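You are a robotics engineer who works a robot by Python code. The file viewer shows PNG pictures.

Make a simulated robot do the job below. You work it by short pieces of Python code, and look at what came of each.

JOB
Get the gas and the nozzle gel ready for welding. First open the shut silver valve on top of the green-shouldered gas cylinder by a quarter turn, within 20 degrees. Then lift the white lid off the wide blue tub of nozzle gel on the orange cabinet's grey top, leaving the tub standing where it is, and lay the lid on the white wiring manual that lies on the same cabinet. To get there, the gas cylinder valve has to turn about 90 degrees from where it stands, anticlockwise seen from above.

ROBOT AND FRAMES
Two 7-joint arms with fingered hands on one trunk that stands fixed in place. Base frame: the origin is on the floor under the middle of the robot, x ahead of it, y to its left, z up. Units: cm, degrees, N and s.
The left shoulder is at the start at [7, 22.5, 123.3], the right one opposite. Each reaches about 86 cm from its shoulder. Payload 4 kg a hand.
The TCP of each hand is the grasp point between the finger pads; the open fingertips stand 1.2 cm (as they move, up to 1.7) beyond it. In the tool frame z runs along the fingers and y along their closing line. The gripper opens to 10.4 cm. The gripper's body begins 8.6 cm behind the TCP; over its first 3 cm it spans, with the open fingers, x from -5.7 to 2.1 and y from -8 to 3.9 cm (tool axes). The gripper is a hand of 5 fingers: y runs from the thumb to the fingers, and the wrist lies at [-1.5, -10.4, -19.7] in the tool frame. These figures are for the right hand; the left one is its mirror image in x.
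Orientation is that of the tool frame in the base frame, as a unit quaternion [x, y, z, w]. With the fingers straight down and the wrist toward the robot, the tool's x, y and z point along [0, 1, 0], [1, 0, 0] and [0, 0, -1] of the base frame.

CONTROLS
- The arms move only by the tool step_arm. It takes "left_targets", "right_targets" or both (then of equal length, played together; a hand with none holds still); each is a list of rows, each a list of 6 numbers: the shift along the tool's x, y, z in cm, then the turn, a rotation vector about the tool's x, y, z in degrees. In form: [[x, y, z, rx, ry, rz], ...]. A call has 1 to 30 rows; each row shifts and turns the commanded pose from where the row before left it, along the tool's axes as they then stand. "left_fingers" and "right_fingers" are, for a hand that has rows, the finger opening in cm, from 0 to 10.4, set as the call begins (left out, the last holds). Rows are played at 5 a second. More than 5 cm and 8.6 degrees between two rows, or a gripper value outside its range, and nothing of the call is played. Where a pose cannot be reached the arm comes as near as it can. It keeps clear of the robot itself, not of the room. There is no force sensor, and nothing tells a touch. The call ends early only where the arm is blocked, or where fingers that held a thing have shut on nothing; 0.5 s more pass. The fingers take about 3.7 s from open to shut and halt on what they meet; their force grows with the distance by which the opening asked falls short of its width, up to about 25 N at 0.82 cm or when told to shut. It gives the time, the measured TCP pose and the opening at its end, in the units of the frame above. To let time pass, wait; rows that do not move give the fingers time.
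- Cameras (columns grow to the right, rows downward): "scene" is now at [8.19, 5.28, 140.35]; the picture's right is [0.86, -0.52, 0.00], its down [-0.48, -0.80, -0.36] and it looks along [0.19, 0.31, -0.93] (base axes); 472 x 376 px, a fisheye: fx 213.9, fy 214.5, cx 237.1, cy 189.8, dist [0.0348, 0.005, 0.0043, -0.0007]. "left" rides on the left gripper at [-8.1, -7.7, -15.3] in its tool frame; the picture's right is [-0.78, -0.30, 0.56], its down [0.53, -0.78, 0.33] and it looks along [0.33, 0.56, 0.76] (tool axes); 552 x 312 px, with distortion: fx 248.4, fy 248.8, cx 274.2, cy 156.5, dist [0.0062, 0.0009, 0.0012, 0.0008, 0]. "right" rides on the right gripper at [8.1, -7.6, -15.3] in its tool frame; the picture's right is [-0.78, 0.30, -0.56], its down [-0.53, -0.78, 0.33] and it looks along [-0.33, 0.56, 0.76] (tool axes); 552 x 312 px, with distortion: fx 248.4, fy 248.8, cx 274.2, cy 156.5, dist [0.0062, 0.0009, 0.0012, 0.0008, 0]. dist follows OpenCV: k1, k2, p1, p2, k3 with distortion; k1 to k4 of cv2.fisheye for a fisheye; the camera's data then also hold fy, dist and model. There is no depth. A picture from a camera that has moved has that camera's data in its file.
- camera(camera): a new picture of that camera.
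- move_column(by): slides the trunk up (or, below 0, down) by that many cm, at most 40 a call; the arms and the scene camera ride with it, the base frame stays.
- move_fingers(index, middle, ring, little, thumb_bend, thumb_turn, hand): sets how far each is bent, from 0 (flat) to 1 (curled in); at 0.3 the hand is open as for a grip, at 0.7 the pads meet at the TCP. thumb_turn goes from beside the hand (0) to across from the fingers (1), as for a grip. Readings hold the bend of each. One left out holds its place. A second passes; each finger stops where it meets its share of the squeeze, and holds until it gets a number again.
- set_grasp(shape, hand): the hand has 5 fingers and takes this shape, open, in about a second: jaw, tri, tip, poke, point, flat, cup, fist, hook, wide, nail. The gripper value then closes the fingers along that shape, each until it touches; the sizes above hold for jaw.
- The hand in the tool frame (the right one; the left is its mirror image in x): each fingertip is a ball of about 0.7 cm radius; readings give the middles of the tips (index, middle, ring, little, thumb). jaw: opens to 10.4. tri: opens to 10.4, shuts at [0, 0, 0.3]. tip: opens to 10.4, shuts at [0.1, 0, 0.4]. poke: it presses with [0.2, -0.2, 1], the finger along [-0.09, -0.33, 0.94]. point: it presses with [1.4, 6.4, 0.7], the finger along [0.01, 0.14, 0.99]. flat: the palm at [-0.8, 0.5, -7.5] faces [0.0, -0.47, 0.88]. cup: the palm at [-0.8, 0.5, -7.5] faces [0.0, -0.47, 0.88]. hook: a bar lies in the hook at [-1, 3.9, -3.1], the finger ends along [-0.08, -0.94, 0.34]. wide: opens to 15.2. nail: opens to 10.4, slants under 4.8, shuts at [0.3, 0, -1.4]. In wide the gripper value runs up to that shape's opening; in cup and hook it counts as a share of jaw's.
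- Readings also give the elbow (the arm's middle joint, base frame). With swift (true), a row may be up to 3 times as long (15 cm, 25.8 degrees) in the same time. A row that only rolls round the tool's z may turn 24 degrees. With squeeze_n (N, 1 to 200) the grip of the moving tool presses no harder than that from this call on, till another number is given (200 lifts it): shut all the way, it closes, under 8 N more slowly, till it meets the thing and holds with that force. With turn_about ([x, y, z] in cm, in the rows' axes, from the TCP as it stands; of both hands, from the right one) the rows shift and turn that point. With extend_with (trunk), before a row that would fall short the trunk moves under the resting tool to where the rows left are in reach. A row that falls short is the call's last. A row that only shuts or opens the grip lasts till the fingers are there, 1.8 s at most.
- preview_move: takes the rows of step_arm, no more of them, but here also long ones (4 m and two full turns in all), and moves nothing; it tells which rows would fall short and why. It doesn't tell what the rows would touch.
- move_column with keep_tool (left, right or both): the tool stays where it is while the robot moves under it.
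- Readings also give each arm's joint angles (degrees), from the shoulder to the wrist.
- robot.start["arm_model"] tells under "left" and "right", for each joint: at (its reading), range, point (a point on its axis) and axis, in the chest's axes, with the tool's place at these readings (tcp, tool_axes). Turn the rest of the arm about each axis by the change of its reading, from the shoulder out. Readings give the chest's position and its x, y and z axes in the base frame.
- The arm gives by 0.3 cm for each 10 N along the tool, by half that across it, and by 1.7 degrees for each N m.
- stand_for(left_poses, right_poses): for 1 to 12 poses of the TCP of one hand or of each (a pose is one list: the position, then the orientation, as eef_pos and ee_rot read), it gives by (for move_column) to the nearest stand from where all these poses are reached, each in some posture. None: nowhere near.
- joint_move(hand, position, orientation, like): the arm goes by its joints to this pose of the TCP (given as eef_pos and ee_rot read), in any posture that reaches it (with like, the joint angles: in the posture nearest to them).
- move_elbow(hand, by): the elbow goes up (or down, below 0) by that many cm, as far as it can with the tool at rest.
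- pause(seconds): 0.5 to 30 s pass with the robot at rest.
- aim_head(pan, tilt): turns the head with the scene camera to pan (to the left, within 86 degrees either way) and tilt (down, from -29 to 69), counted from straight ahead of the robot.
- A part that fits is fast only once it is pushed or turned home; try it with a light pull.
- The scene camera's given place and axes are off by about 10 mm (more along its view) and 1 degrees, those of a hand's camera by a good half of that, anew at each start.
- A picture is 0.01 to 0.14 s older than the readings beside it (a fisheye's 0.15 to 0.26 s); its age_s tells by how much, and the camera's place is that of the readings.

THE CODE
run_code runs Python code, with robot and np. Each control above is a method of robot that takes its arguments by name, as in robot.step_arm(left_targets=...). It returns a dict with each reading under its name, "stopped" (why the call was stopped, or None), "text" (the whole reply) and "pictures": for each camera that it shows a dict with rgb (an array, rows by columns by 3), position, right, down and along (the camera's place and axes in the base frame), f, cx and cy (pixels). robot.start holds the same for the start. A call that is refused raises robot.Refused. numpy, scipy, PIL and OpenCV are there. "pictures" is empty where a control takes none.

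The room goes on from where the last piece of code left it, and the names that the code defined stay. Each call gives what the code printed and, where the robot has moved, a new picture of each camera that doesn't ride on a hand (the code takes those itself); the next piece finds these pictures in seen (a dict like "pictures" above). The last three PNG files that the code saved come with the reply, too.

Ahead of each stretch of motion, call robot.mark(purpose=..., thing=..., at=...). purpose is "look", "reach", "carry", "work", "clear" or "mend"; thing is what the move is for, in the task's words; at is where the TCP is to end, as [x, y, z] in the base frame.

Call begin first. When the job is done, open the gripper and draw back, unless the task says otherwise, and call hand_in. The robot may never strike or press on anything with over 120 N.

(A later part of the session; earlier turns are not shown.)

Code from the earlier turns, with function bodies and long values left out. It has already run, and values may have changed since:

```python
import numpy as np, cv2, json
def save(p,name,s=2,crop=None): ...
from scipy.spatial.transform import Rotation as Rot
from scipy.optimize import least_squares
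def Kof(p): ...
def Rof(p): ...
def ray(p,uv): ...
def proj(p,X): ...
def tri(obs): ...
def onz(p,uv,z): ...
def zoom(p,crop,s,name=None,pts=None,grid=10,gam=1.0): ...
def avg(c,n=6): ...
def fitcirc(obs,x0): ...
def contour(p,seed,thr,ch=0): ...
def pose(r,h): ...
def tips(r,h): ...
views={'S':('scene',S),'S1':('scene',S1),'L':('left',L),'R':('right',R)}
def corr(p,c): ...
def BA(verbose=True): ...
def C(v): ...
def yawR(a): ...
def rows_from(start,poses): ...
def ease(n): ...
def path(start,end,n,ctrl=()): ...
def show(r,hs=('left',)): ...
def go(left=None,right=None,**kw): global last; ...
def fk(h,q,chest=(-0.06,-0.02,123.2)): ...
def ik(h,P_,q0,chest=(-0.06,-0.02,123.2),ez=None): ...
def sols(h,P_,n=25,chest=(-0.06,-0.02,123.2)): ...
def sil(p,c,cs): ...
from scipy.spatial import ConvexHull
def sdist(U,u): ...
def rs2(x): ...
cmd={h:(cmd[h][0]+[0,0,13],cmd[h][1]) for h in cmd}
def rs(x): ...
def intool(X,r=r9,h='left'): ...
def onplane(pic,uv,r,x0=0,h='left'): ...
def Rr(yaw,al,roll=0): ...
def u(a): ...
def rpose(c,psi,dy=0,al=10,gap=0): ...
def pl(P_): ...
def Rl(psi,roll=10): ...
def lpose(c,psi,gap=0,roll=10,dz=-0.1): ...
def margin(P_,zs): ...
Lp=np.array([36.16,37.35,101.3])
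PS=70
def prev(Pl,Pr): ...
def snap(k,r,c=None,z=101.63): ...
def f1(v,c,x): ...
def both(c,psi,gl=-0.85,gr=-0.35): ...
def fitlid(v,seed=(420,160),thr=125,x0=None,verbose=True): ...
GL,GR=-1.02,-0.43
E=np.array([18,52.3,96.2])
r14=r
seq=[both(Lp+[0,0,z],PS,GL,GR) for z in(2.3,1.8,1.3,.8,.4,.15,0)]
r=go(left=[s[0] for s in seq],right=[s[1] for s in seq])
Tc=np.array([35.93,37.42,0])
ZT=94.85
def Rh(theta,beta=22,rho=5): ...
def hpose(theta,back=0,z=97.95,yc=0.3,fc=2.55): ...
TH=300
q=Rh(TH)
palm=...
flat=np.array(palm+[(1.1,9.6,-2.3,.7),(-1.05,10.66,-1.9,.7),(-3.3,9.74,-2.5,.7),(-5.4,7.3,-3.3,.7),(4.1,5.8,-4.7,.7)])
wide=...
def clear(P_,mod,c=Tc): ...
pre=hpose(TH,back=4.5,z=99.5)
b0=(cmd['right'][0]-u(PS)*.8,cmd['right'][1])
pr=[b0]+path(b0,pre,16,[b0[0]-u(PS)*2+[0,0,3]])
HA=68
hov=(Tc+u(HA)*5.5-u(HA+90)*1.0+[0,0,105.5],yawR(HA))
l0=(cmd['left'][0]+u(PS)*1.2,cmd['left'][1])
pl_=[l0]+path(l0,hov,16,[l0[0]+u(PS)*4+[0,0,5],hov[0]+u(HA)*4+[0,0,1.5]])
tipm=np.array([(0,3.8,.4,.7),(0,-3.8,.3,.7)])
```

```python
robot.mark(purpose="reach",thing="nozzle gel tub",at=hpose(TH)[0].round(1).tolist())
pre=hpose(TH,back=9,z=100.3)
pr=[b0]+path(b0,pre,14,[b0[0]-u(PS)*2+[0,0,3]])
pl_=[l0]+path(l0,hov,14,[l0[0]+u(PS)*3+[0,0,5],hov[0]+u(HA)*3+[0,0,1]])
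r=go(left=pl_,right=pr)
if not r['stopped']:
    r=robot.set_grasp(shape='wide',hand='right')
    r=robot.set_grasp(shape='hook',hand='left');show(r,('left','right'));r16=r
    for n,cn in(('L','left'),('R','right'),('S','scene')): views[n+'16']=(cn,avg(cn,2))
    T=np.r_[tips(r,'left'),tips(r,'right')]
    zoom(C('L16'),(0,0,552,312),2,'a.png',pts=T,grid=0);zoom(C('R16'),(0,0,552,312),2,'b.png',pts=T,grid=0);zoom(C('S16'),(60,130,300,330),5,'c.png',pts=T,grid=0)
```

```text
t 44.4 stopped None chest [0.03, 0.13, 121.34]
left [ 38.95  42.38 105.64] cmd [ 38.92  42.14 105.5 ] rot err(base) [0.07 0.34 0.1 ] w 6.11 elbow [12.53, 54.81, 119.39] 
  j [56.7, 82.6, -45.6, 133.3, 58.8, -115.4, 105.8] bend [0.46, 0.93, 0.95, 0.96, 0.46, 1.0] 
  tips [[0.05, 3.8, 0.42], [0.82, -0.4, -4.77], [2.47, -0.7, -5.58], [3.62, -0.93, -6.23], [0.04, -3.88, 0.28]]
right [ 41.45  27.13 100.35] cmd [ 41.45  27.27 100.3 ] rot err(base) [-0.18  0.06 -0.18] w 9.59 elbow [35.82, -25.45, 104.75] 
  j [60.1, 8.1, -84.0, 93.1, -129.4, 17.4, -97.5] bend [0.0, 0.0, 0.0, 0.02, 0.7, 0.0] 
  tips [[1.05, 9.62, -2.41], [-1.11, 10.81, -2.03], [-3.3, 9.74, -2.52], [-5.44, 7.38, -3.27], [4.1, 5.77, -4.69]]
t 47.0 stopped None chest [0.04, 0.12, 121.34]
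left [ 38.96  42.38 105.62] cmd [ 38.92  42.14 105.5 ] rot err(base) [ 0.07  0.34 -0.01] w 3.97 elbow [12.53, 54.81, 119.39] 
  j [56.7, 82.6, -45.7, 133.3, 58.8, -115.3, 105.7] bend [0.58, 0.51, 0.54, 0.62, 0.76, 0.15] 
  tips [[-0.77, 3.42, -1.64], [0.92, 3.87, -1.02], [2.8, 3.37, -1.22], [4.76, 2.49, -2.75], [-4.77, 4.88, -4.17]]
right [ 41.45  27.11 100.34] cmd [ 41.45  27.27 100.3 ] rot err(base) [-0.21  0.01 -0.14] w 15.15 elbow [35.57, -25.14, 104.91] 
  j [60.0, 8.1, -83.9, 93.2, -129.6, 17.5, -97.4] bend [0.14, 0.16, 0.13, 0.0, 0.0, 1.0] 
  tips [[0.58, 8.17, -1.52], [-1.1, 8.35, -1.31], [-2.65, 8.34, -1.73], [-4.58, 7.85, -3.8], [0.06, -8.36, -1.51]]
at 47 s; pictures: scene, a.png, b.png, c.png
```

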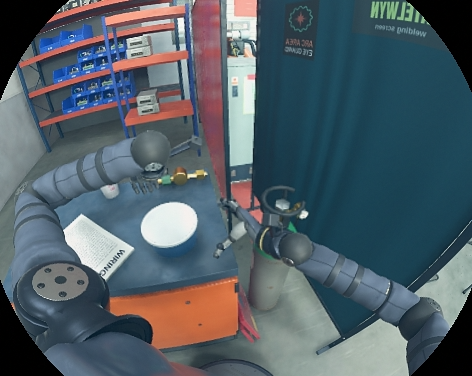

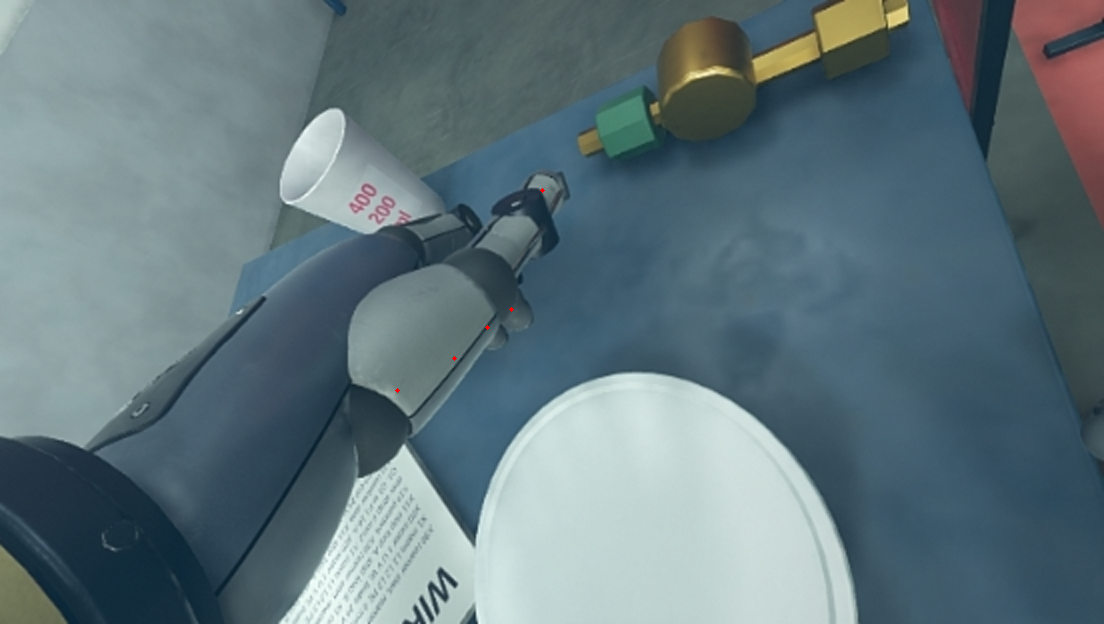

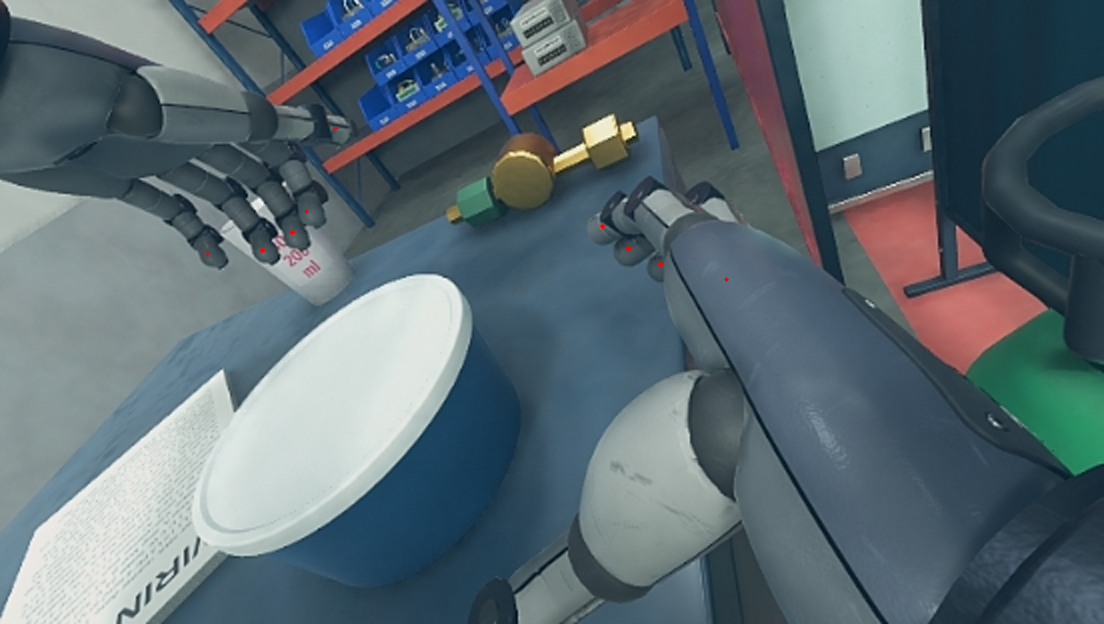

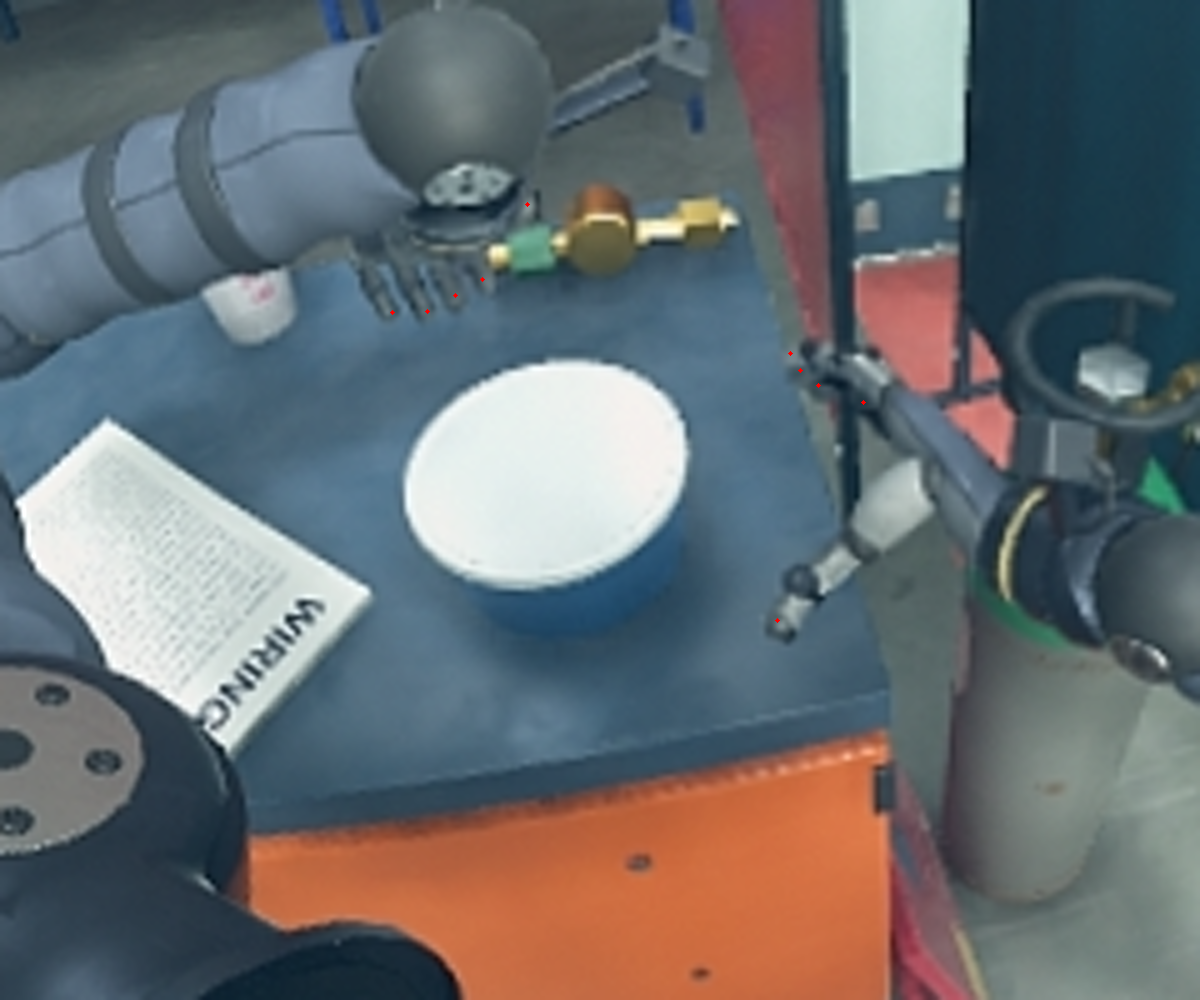

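```python
x=fitlid('L16',seed=(330,260));
tR=[(237,166),(248,181),(258,197),(260.5,212),(254,238),(238,262),(215,283),(190,293.5),(172,292),(150,284.5),(135,279)]
s=least_squares(lambda y:sdist(sil(C('R16'),Tc[:2],[(y[0],y[1]),(101.05,y[2])]),tR),[94.8,6.7,7]);print(s.x,s.fun)
hk=np.array(r16['left_fingertips'])
def kpose(c,az,rad,z,roll=11,pitch=0,pair=(0,3)):
    q=yawR(az)*Rot.from_euler('x',pitch,degrees=True)*Rot.from_euler('y',-roll,degrees=True)
    a,b=q.apply(hk[list(pair)]);m=(a+b)/2;d=(b-a)*[1,1,0];h=np.linalg.norm(d)/2;n=np.cross(d,[0,0,1]);n/=np.linalg.norm(n)
    return np.r_[c[:2],z]+n*np.sqrt(rad**2-h*h)-m,q
HA=60
for rad in(9.4,7.85):
    P_=kpose(Tc,HA,rad,100.1);X=P_[0]+P_[1].apply(hk);print(P_[0],np.linalg.norm(X[:,:2]-Tc[:2],axis=1),X[:,2],np.degrees(np.arctan2(X[:,1]-Tc[1],X[:,0]-Tc[0])))
k1=kpose(Tc,HA,9.4,100.05)
pl_=path(cmd['left'],k1,9,[k1[0]+[0,0,4]+u(68)*.3])
hp=hpose(TH,z=98.1);hp=(hp[0]+[0,.1,0],hp[1])
pr=path(cmd['right'],hp,9,[hpose(TH,back=5,z=98.2)[0]])
print(np.array([clear(P_,wide).min(0) for P_ in pr]).T)
print(prev(pl_+[kpose(Tc,HA,7.8,100.1),kpose(Tc,HA,7.8,103.5)],pr+[hp,hp]))
```

```text
L16 lid top [ 35.7   37.45 101.54] 0.31
[94.71  6.63  7.3 ] [-1.64 -0.53 -0.4  -0.06  0.5  -0.09 -0.12 -0.27  0.4   0.79  0.69]
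[39.67 42.05 98.33] [ 9.4   9.75  9.48  9.4  11.79] [100.08  99.15  98.99 100.12 103.33] [51.66 61.04 72.56 87.06 35.93]
[39.09 40.51 98.33] [ 7.85  8.13  7.84  7.85 10.45] [100.08  99.15  98.99 100.12 103.33] [48.01 59.37 73.23 90.72 30.96]
[[2.43 2.06 1.57 1.17 0.85 0.62 0.47 0.41 0.4 ]
 [6.91 6.23 5.24 4.21 3.15 2.11 1.12 0.5  0.26]
 [6.19 5.52 4.53 3.58 2.69 1.91 1.27 0.59 0.2 ]]
every row is in reach
left fingertips at the last pose, as now bent (base frame): [[41.3, 43.3, 103.5], [40.0, 44.5, 102.6], [38.3, 45.0, 102.5], [35.9, 45.4, 103.6], [45.0, 42.9, 106.8]]
right fingertips at the last pose, as now bent (base frame): [[44.5, 38.1, 100.0], [44.9, 37.8, 98.4], [45.6, 37.0, 97.1], [46.5, 34.5, 96.0], [30.3, 29.6, 98.0]]
at 47 s; pictures: scene
```

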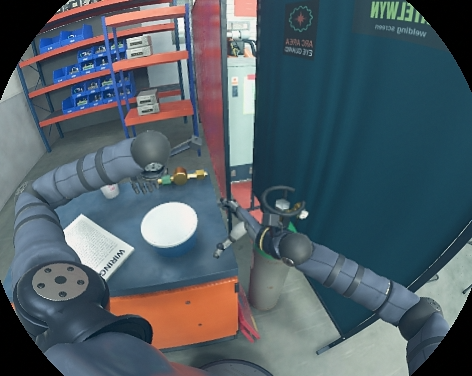

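```python
HA=50;Tc=np.array([35.87,37.43,0])
k1=kpose(Tc,HA,9.4,99.9)
pl_=path(cmd['left'],k1,9,[k1[0]+[0,0,4]+u(60)*.3])
hp=hpose(TH,z=98.05,fc=2.5);hp=(hp[0]+[0,.1,0],hp[1])
pr=path(cmd['right'],hp,9,[hpose(TH,back=5,z=98.2)[0]])
print(np.array([clear(P_,np.c_[hk,[.7]*5]).min(0) for P_ in pl_]).T)
t=prev(pl_+[kpose(Tc,HA,7.8,100.1),kpose(Tc,HA,7.8,103.5)],pr+[hp,hp]);print(t)
if 'every row is in reach' in t:
    r=go(left=pl_,right=pr);r17=r
def snap2(k,r):
    for n,cn in(('L','left'),('R','right'),('S','scene')): views[n+k]=(cn,avg(cn,1))
    T=np.r_[tips(r,'left'),tips(r,'right')]
    print('r',np.linalg.norm(T[:,:2]-Tc[:2],axis=1),'\nz',T[:,2],'\naz',np.degrees(np.arctan2(T[:,1]-Tc[1],T[:,0]-Tc[0])))
    zoom(C('L'+k),(150,50,552,312),3,'a.png',pts=T,grid=0,gam=.85);zoom(C('R'+k),(50,0,452,312),3,'b.png',pts=T,grid=0,gam=.85);zoom(C('S'+k),(100,160,260,310),7,'c.png',pts=T,grid=0,gam=.85)
snap2('17',r)
```

```text
[[10.68  9.98  8.93  7.86  6.76  5.59  4.4   3.58  3.24]
 [ 4.58  3.96  3.04  2.24  1.71  1.63  1.56  1.62  1.61]
 [ 3.93  3.31  2.33  1.46  0.92  0.83  0.85  1.09  1.28]]
every row is in reach
left fingertips at the last pose, as now bent (base frame): [[42.1, 42.3, 103.5], [41.1, 43.7, 102.6], [39.5, 44.6, 102.5], [37.2, 45.3, 103.6], [45.7, 41.3, 106.8]]
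right fingertips at the last pose, as now bent (base frame): [[44.4, 38.1, 100.0], [44.8, 37.8, 98.3], [45.5, 37.1, 97.0], [46.4, 34.5, 96.0], [30.2, 29.7, 98.0]]
t 49.2 stopped None chest [0.03, 0.13, 121.34]
left [40.46 41.53 98.13] cmd [40.35 41.34 98.13] rot err(base) [-0.05  0.28  0.05] w 3.97 elbow [5.58, 55.36, 124.22] 
  j [44.3, 97.9, -56.5, 137.0, 45.9, -72.6, 105.6] bend [0.59, 0.53, 0.58, 0.68, 0.74, 0.14] 
  tips [[-0.77, 3.42, -1.64], [0.93, 3.73, -1.01], [2.82, 3.14, -1.57], [4.63, 2.12, -3.02], [-4.92, 4.86, -4.1]]
right [36.85 35.08 98.01] cmd [36.86 35.21 98.05] rot err(base) [-0.21  0.01 -0.14] w 15.16 elbow [32.15, -17.22, 100.35] 
  j [49.7, -5.8, -80.3, 85.0, -143.3, 22.7, -95.7] bend [0.14, 0.16, 0.13, 0.0, 0.0, 1.0] 
  tips [[0.58, 8.17, -1.52], [-1.1, 8.35, -1.31], [-2.65, 8.34, -1.73], [-4.58, 7.85, -3.8], [0.01, -8.29, -1.61]]
r [ 9.61  9.83  9.49  9.24 12.03  8.57  9.05  9.62 10.97  9.52] 
z [ 99.87  98.93  99.13 100.22 103.06  99.81  98.2   96.93  95.88  97.92] 
az [  42.07   51.32   63.33   77.28   25.77    4.2     2.56   -2.32  -15.25 -125.19]
at 49 s; pictures: scene, a.png, b.png, c.png
```

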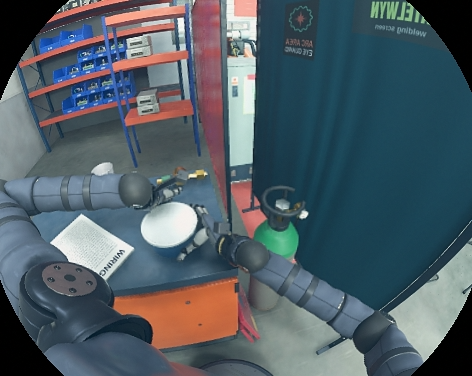

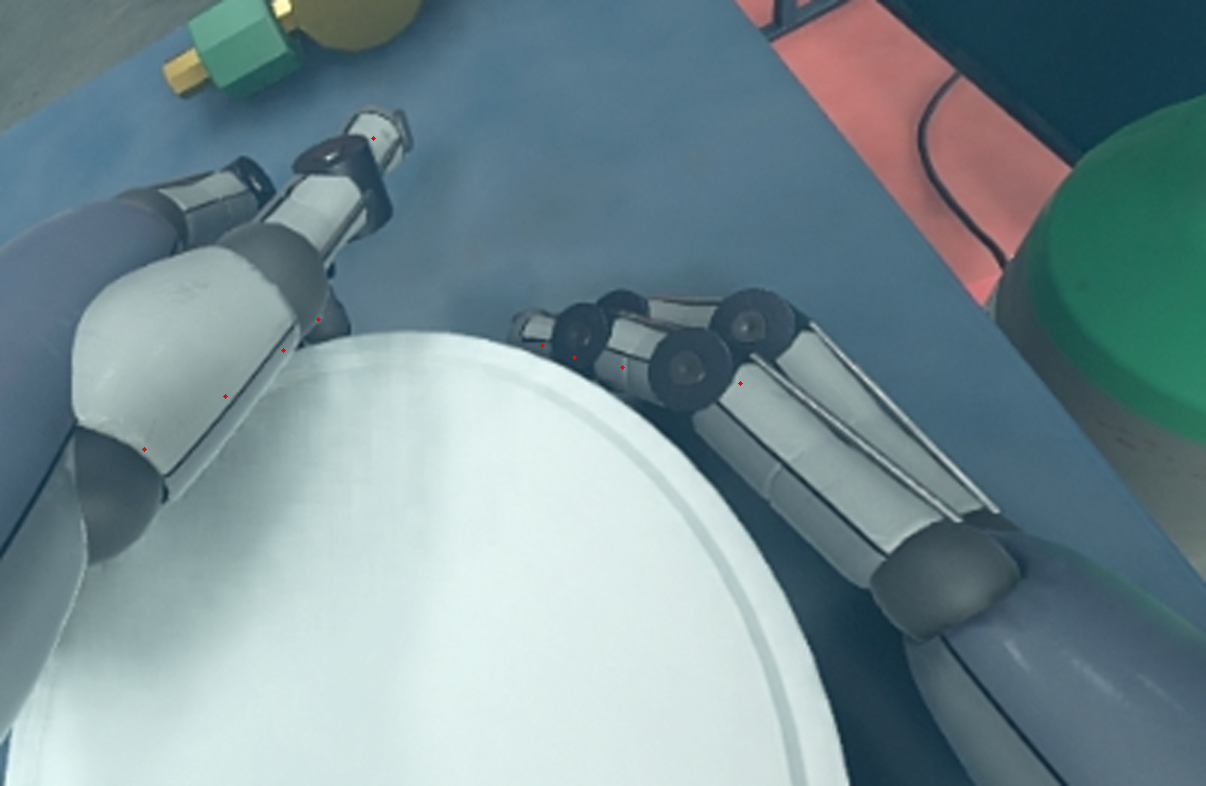

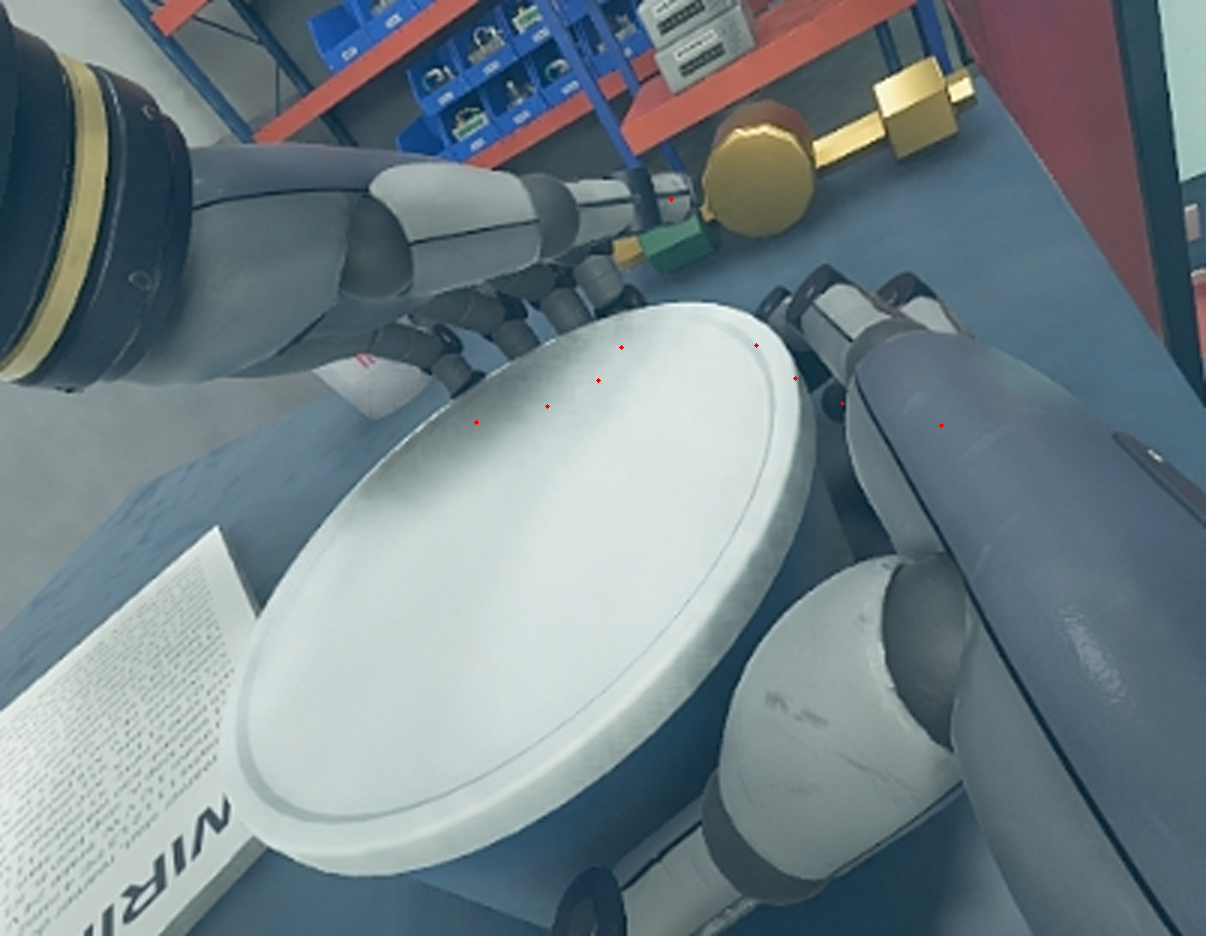

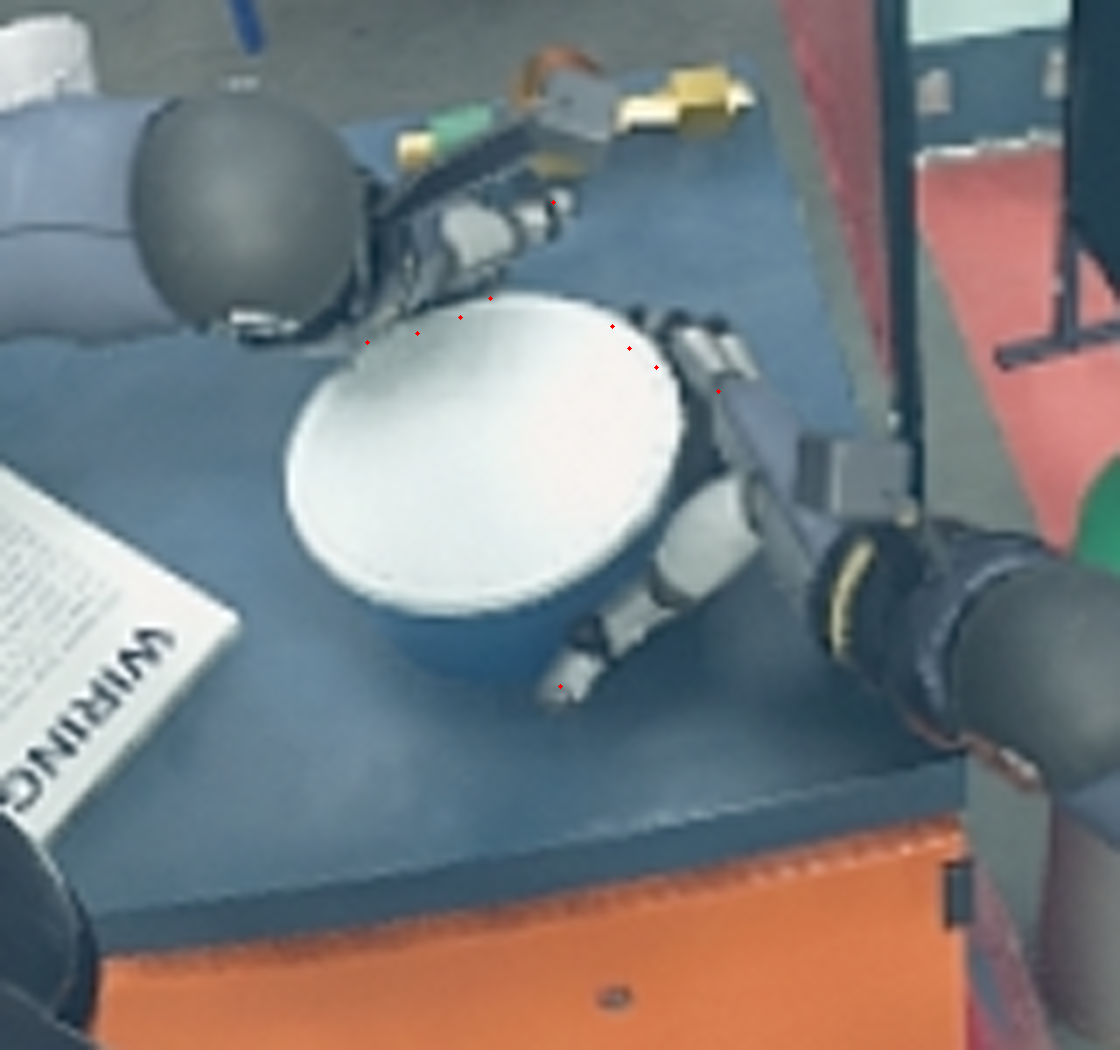

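```python
r=robot.move_fingers(middle=0.5,ring=0.55,thumb_bend=0.45,hand='right');show(r,('left','right'));r18=r
print(r['text'][-400:])
snap2('18',r)
```

```text
t 51.2 stopped None chest [0.06, 0.13, 121.34]
left [40.47 41.52 98.14] cmd [40.35 41.34 98.13] rot err(base) [-0.1   0.17  0.16] w 3.97 elbow [5.58, 55.36, 124.22] 
  j [44.3, 97.9, -56.5, 137.0, 45.9, -72.7, 105.6] bend [0.59, 0.53, 0.58, 0.68, 0.74, 0.14] 
  tips [[-0.77, 3.42, -1.64], [0.93, 3.73, -1.01], [2.82, 3.14, -1.57], [4.71, 2.1, -2.98], [-4.92, 4.86, -4.1]]
right [36.81 35.17 98.15] cmd [36.86 35.21 98.05] rot err(base) [-0.21  0.01 -0.14] w 11.02 elbow [32.15, -17.22, 100.35] 
  j [49.7, -5.8, -80.2, 85.0, -143.5, 22.8, -95.7] bend [0.14, 0.39, 0.53, 0.0, 0.38, 1.0] 
  tips [[0.58, 8.17, -1.52], [-1.18, 4.87, -0.16], [-2.74, 2.91, 0.12], [-4.58, 7.85, -3.8], [-2.1, -4.0, -0.38]]
: [[0.58, 8.17, -1.52], [-1.18, 4.87, -0.16], [-2.74, 2.91, 0.12], [-4.58, 7.85, -3.8], [-2.1, -4.0, -0.38]]
right_joint angles: [49.7, -5.8, -80.2, 85.0, -143.5, 22.8, -95.7]
right_elbow: [32.15, -17.22, 100.35]
trunk travel left (down, up): [-70.8, 23.2]
chest position: [0.06, 0.13, 121.34]
chest axes: [[1.0, 0.0, -0.0003], [0.0, 1.0, -0.0003], [0.0003, 0.0003, 1.0]]
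head pan, tilt: [30.1, 39.9]
r [ 9.61  9.82  9.48  9.24 12.04  8.54  5.53  4.37 10.91  5.47] 
z [ 99.88  98.94  99.14 100.17 103.08  99.95  97.54  95.82  96.02  96.01] 
az [  42.04   51.29   63.3    77.73   25.8     4.82   -3.25  -20.15  -14.85 -109.35]
at 51 s; pictures: scene, a.png, b.png, c.png
```

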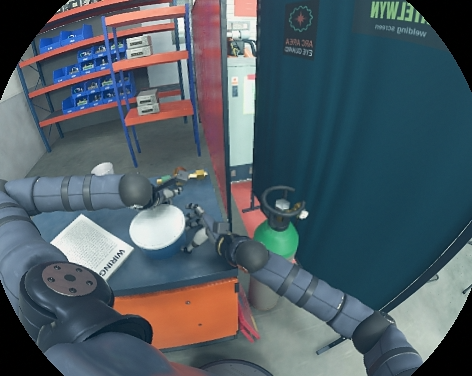

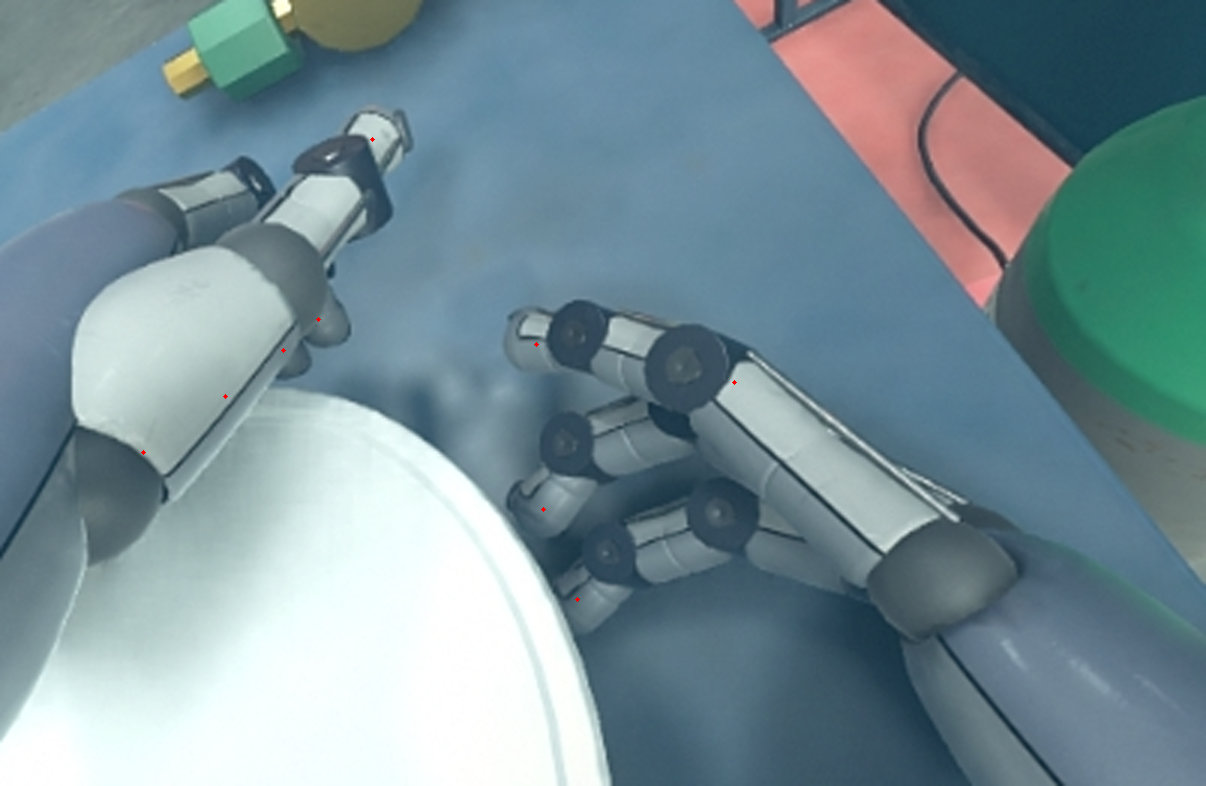

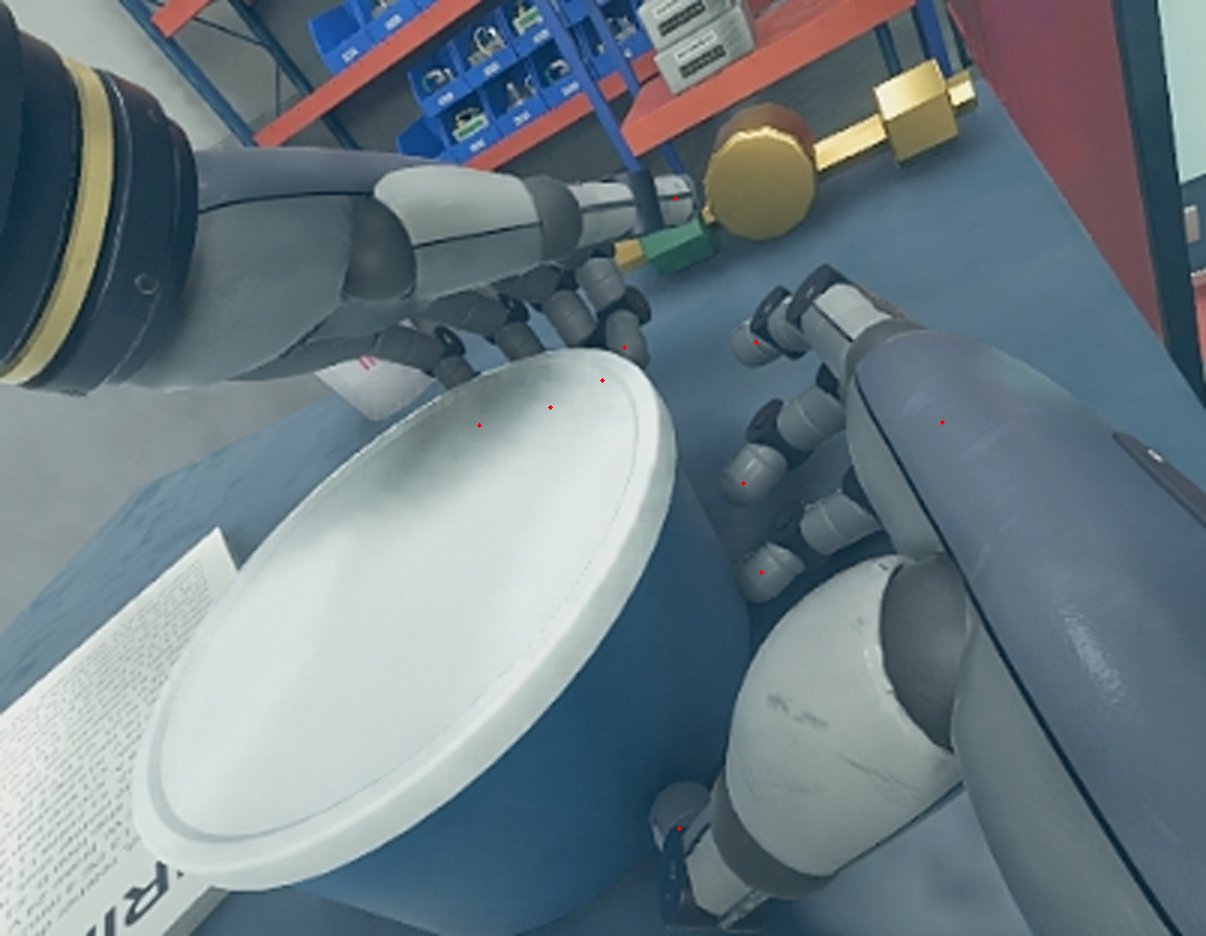

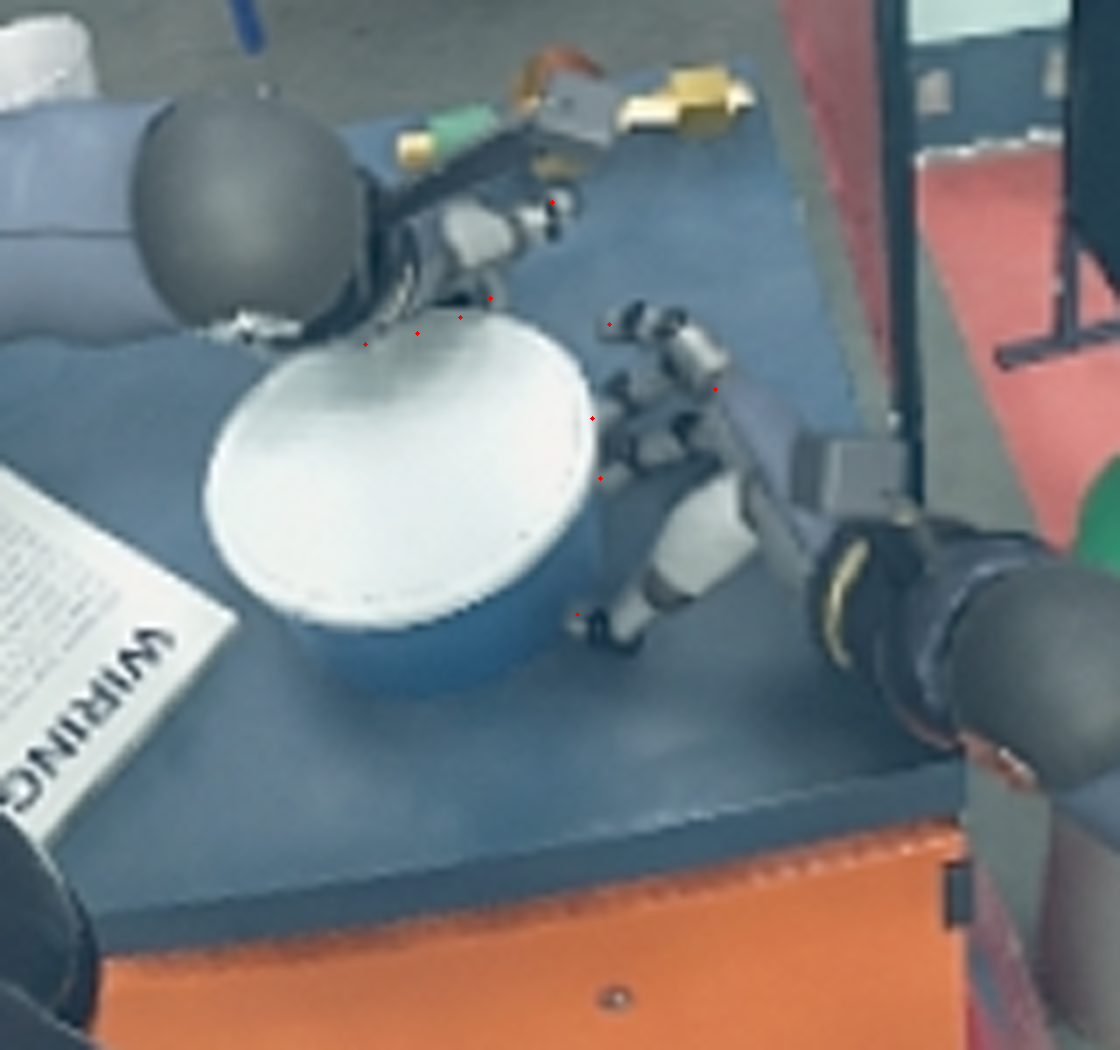

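```python
def fitR(v,seed,thr=150,x0=(34,39,101.7),ch=0,thick=.75):
    c=contour(views[v][1],seed,thr,ch);c=c[(c[:,0]<550)&(c[:,1]>1)&(c[:,1]<310)]
    s=least_squares(lambda x:f1(v,c,np.r_[x,7.76,thick]),x0,loss='soft_l1',f_scale=1)
    s=least_squares(lambda x:f1(v,c,np.r_[x,7.76,thick]),s.x,loss='cauchy',f_scale=.4);print(v,'lid top',s.x,np.median(abs(s.fun)).round(2));return s.x
fitR('R17',(200,200));fitR('R18',(180,210));fitR('S17',(168,228));fitR('S18',(157,228));fitR('L17',(300,260));fitR('L18',(260,270))
```

```text
R17 lid top [ 35.51  36.93 103.12] 12.06
R18 lid top [ 33.5   40.23 101.62] 4.47
S17 lid top [ 36.35  38.12 100.86] 0.27
S18 lid top [ 33.99  40.38 100.94] 0.29
L17 lid top [ 35.85  37.55 101.57] 0.51
L18 lid top [33.43 40.81 97.23] 5.3
at 51 s; pictures: none, as the robot has not moved
```

```python
from scipy.ndimage import map_coordinates
def lidpts(x,thick=.75,n=120):
    a=np.linspace(0,2*np.pi,n,endpoint=False);q=Rot.from_rotvec(np.radians([x[3],x[4],0])) if len(x)>3 else Rot.identity()
    return np.vstack([q.apply(np.c_[7.76*np.cos(a),7.76*np.sin(a),0*a-d])+x[:3] for d in(0,thick)])
def edgefit(vs,x0,rng_=(10,5,3),zfix=None):
    x=np.array(x0,float)
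    for g in rng_:
        obs=[]
        for v in vs:
            p=C(v);U=proj(p,lidpts(x));Hh=U[ConvexHull(U).vertices];t=np.roll(Hh,-1,0)-np.roll(Hh,1,0);n=np.c_[t[:,1],-t[:,0]];n/=np.linalg.norm(n,axis=1)[:,None]
            gg=g if v[0]!='S' else max(g/2.5,2);s_=np.arange(-gg,gg+.01,.25);im=p['rgb'][:,:,0].astype(float);E_=[]
            for a,b in zip(Hh,n):
                Q=a+s_[:,None]*b
                if Q.min()<0 or Q[:,0].max()>im.shape[1]-1 or Q[:,1].max()>im.shape[0]-1: continue
                pr_=map_coordinates(im,Q[:,::-1].T,order=1);d=pr_[:-8]-pr_[8:];i=d.argmax()
                if d[i]>35: E_.append(Q[i+4])
            if len(E_)>5: obs.append((p,np.array(E_)))
        s=least_squares(lambda y:np.concatenate([sdist(proj(p,lidpts(y)),e) for p,e in obs]+[[0 if zfix is None else (y[2]-zfix)*30]]),x,loss='soft_l1' if g>5 else 'cauchy',f_scale=1.);x=s.x
    print(vs,x,np.median(abs(s.fun)).round(2),[len(e) for p,e in obs]);return x
for k,x0 in(('17',(35.9,37.4,101.7)),('18',(33.5,39.7,101.7))):
    for n in 'LRS': edgefit([n+k],x0)
    x=edgefit([n+k for n in 'LRS'],x0)
T1=np.r_[x[:2],0];T0=np.array([36.15,37.35,0])
hk=np.array(r18['left_fingertips']);HA=45
def bpose(c,psi,rad,z,al=20,ft=np.array([[-1.09,10.66,-1.91],[-3.3,9.74,-2.52]])):
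    q=Rr(0,al);a,b=q.apply(ft);d=(b-a)*[1,1,0];h=np.linalg.norm(d)/2;n=np.cross([0,0,1],d);dy=-np.degrees(np.arctan2(n[1],n[0]))
    q=Rr(psi+dy,al);return np.r_[c[:2],z]-u(psi)*np.sqrt(rad**2-h*h)-q.apply(ft.mean(0)),q
def rot_about(P_,pt,axis,deg):
    q=Rot.from_rotvec(np.radians(deg)*np.array(axis));return pt+q.apply(P_[0]-pt),q*P_[1]
def rep(P_,ft,c):
    X=P_[0]+P_[1].apply(ft);print(P_[0],'r',np.linalg.norm(X[:,:2]-c[:2],axis=1),'z',X[:,2],'az',np.degrees(np.arctan2(X[:,1]-c[1],X[:,0]-c[0])))
rep(cmd['left'],hk,T1)
k1=kpose(T1,HA,8.9,99.85);k2=kpose(T1,HA,7.7,99.95);k3=kpose(T0,HA,7.7,99.95);rep(k2,hk,T1)
piv=T0+u(66)*7.7+[0,0,98.5]
rpre=bpose(T1,65,11,103.6)
pr=path(cmd['right'],rpre,14,[cmd['right'][0]+u(300)*6+[0,0,2]])
cur=np.array(palm+[(*t,.7) for t in r18['right_fingertips']]+[(0,-4,-4.5,1.2),(-1,-4.6,-2,.8)])
print(np.array([clear(P_,cur,T1).min(0) for P_ in pr]).T)
pl_=path(cmd['left'],k1,14,[cmd['left'][0]+u(80)*2])
print(np.array([clear(P_,np.c_[hk,[.7]*5],T1).min(0) for P_ in pl_]).T)
print(prev(pl_+[k2,k3]+[rot_about(k3,piv,u(HA),-a) for a in(10,20,30)],pr+[bpose(T1,65,7.6,98.5)]+[bpose(T0,65,7.6,98.5)]*4))
```

```text
['L17'] [ 35.87  37.55 101.6 ] 0.24 [40]
['R17'] [ 36.   37.6 101.8] 0.26 [101]
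['S17'] [ 36.15  37.79 101.18] 0.24 [121]
['L17', 'R17', 'S17'] [ 35.96  37.63 101.76] 0.51 [41, 99, 115]
['L18'] [ 33.54  40.07 101.24] 0.33 [42]
['R18'] [ 33.56  40.06 101.73] 0.27 [100]
['S18'] [ 33.84  40.11 101.2 ] 0.24 [118]
['L18', 'R18', 'S18'] [ 33.51  39.94 101.81] 0.52 [35, 95, 118]
[40.35 41.34 98.13] r [10.1   9.76  8.71  7.62 13.31] z [ 99.88  98.94  99.13 100.15 103.09] az [21.75 30.66 41.62 56.44 10.96]
[37.   42.37 98.06] r [ 7.7   7.93  7.69  7.7  10.24] z [ 99.82  98.87  99.06 100.08 103.02] az [36.11 47.59 62.57 80.26 17.08]
[[0.35 0.51 0.65 0.79 0.91 1.03 1.14 1.23 1.32 1.38 1.43 1.46 1.47 1.47]
 [0.13 0.72 1.44 1.64 1.67 1.64 1.63 1.54 1.49 1.52 2.13 3.75 5.32 5.7 ]
 [2.27 2.47 2.07 1.74 1.46 1.17 0.99 1.05 1.05 0.93 1.33 2.96 4.53 4.88]]
[[ 3.39  3.39  3.39  3.38  3.37  3.36  3.35  3.33  3.32  3.3   3.27  3.25  3.23  3.22]
 [-0.03  0.18  0.46  0.69  0.89  1.04  1.15  1.22  1.26  1.27  1.25  1.21  1.17  1.15]
 [ 0.2   0.22  0.31  0.44  0.57  0.68  0.77  0.84  0.88  0.9   0.9   0.88  0.87  0.86]]
every row is in reach
left fingertips at the last pose, as now bent (base frame): [[41.6, 42.8, 101.6], [41.1, 43.7, 100.0], [39.5, 44.5, 99.2], [37.1, 45.5, 99.1], [43.7, 42.9, 106.2]]
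right fingertips at the last pose, as now bent (base frame): [[30.2, 28.7, 97.3], [32.0, 26.1, 94.8], [33.5, 24.2, 93.7], [35.4, 27.6, 99.3], [33.1, 17.8, 92.1]]
at 51 s; pictures: scene
```

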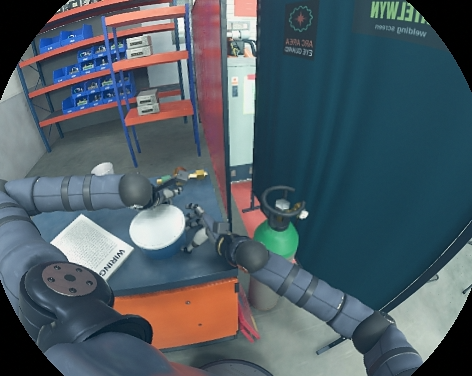

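```python
T1=np.array([33.53,39.97,0])
robot.mark(purpose="mend",thing="nozzle gel tub",at=bpose(T0,65,7.6,98.5)[0].round(1).tolist())
rpre=bpose(T1,65,11,104.3)
pr=path(cmd['right'],rpre,14,[cmd['right'][0]+u(300)*6+[0,0,2.5]])
r=go(left=pl_,right=pr)
if not r['stopped']:
    r=robot.move_fingers(index=0,middle=0,ring=0,little=0,thumb_bend=0.5,thumb_turn=0,hand='right');show(r,('left','right'))
r19=r;Tc=T1;snap2('19',r)
```

```text
t 54.7 stopped None chest [0.17, 0.09, 121.32]
left [37.61 43.79 97.95] cmd [37.68 43.46 97.96] rot err(base) [-0.02  0.08  0.11] w 3.97 elbow [1.53, 54.41, 127.87] 
  j [45.8, 108.4, -63.8, 138.2, 45.3, -58.4, 101.2] bend [0.59, 0.53, 0.58, 0.68, 0.74, 0.14] 
  tips [[-0.77, 3.42, -1.64], [0.93, 3.73, -1.01], [2.82, 3.14, -1.57], [4.71, 2.1, -2.98], [-4.92, 4.86, -4.1]]
right [26.65 21.22 98.77] cmd [26.85 21.2  98.73] rot err(base) [-0.08  0.25  0.31] w 10.71 elbow [40.33, -22.95, 121.38] 
  j [91.7, 4.4, -105.6, 120.1, -142.4, 29.6, -123.5] bend [0.14, 0.39, 0.58, 0.0, 0.38, 1.0] 
  tips [[0.58, 8.17, -1.52], [-1.18, 4.87, -0.16], [-2.74, 2.13, 0.36], [-4.58, 7.85, -3.8], [-2.13, -3.59, -0.53]]
t 56.7 stopped None chest [0.15, 0.09, 121.32]
left [37.61 43.8  97.96] cmd [37.68 43.46 97.96] rot err(base) [-0.02  0.08  0.11] w 3.97 elbow [1.53, 54.41, 127.87] 
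  j [45.8, 108.4, -63.7, 138.2, 45.3, -58.5, 101.2] bend [0.59, 0.53, 0.58, 0.68, 0.74, 0.14] 
  tips [[-0.77, 3.42, -1.64], [0.93, 3.73, -1.01], [2.82, 3.14, -1.57], [4.71, 2.1, -2.98], [-4.92, 4.86, -4.1]]
right [26.64 21.24 98.77] cmd [26.85 21.2  98.73] rot err(base) [-0.08  0.36  0.33] w 12.11 elbow [40.0, -23.27, 121.49] 
  j [91.7, 4.4, -105.6, 120.0, -142.2, 29.5, -123.5] bend [0.01, 0.08, 0.0, 0.0, 0.42, 0.89] 
  tips [[1.11, 9.63, -2.49], [-1.14, 9.54, -1.17], [-3.24, 9.59, -2.28], [-5.38, 7.63, -3.76], [3.37, -3.59, -0.12]]
r [ 9.04  9.37  9.2   9.18 11.28 13.33 11.73 11.09 12.82 24.44] 
z [ 99.71  98.77  98.96  99.99 102.91 104.4  103.11 104.16 104.87  97.68] 
az [  41.1    50.73   63.36   78.14   23.05 -127.65 -120.23 -110.    -97.16 -114.64]
at 57 s; pictures: scene, a.png, b.png, c.png
```

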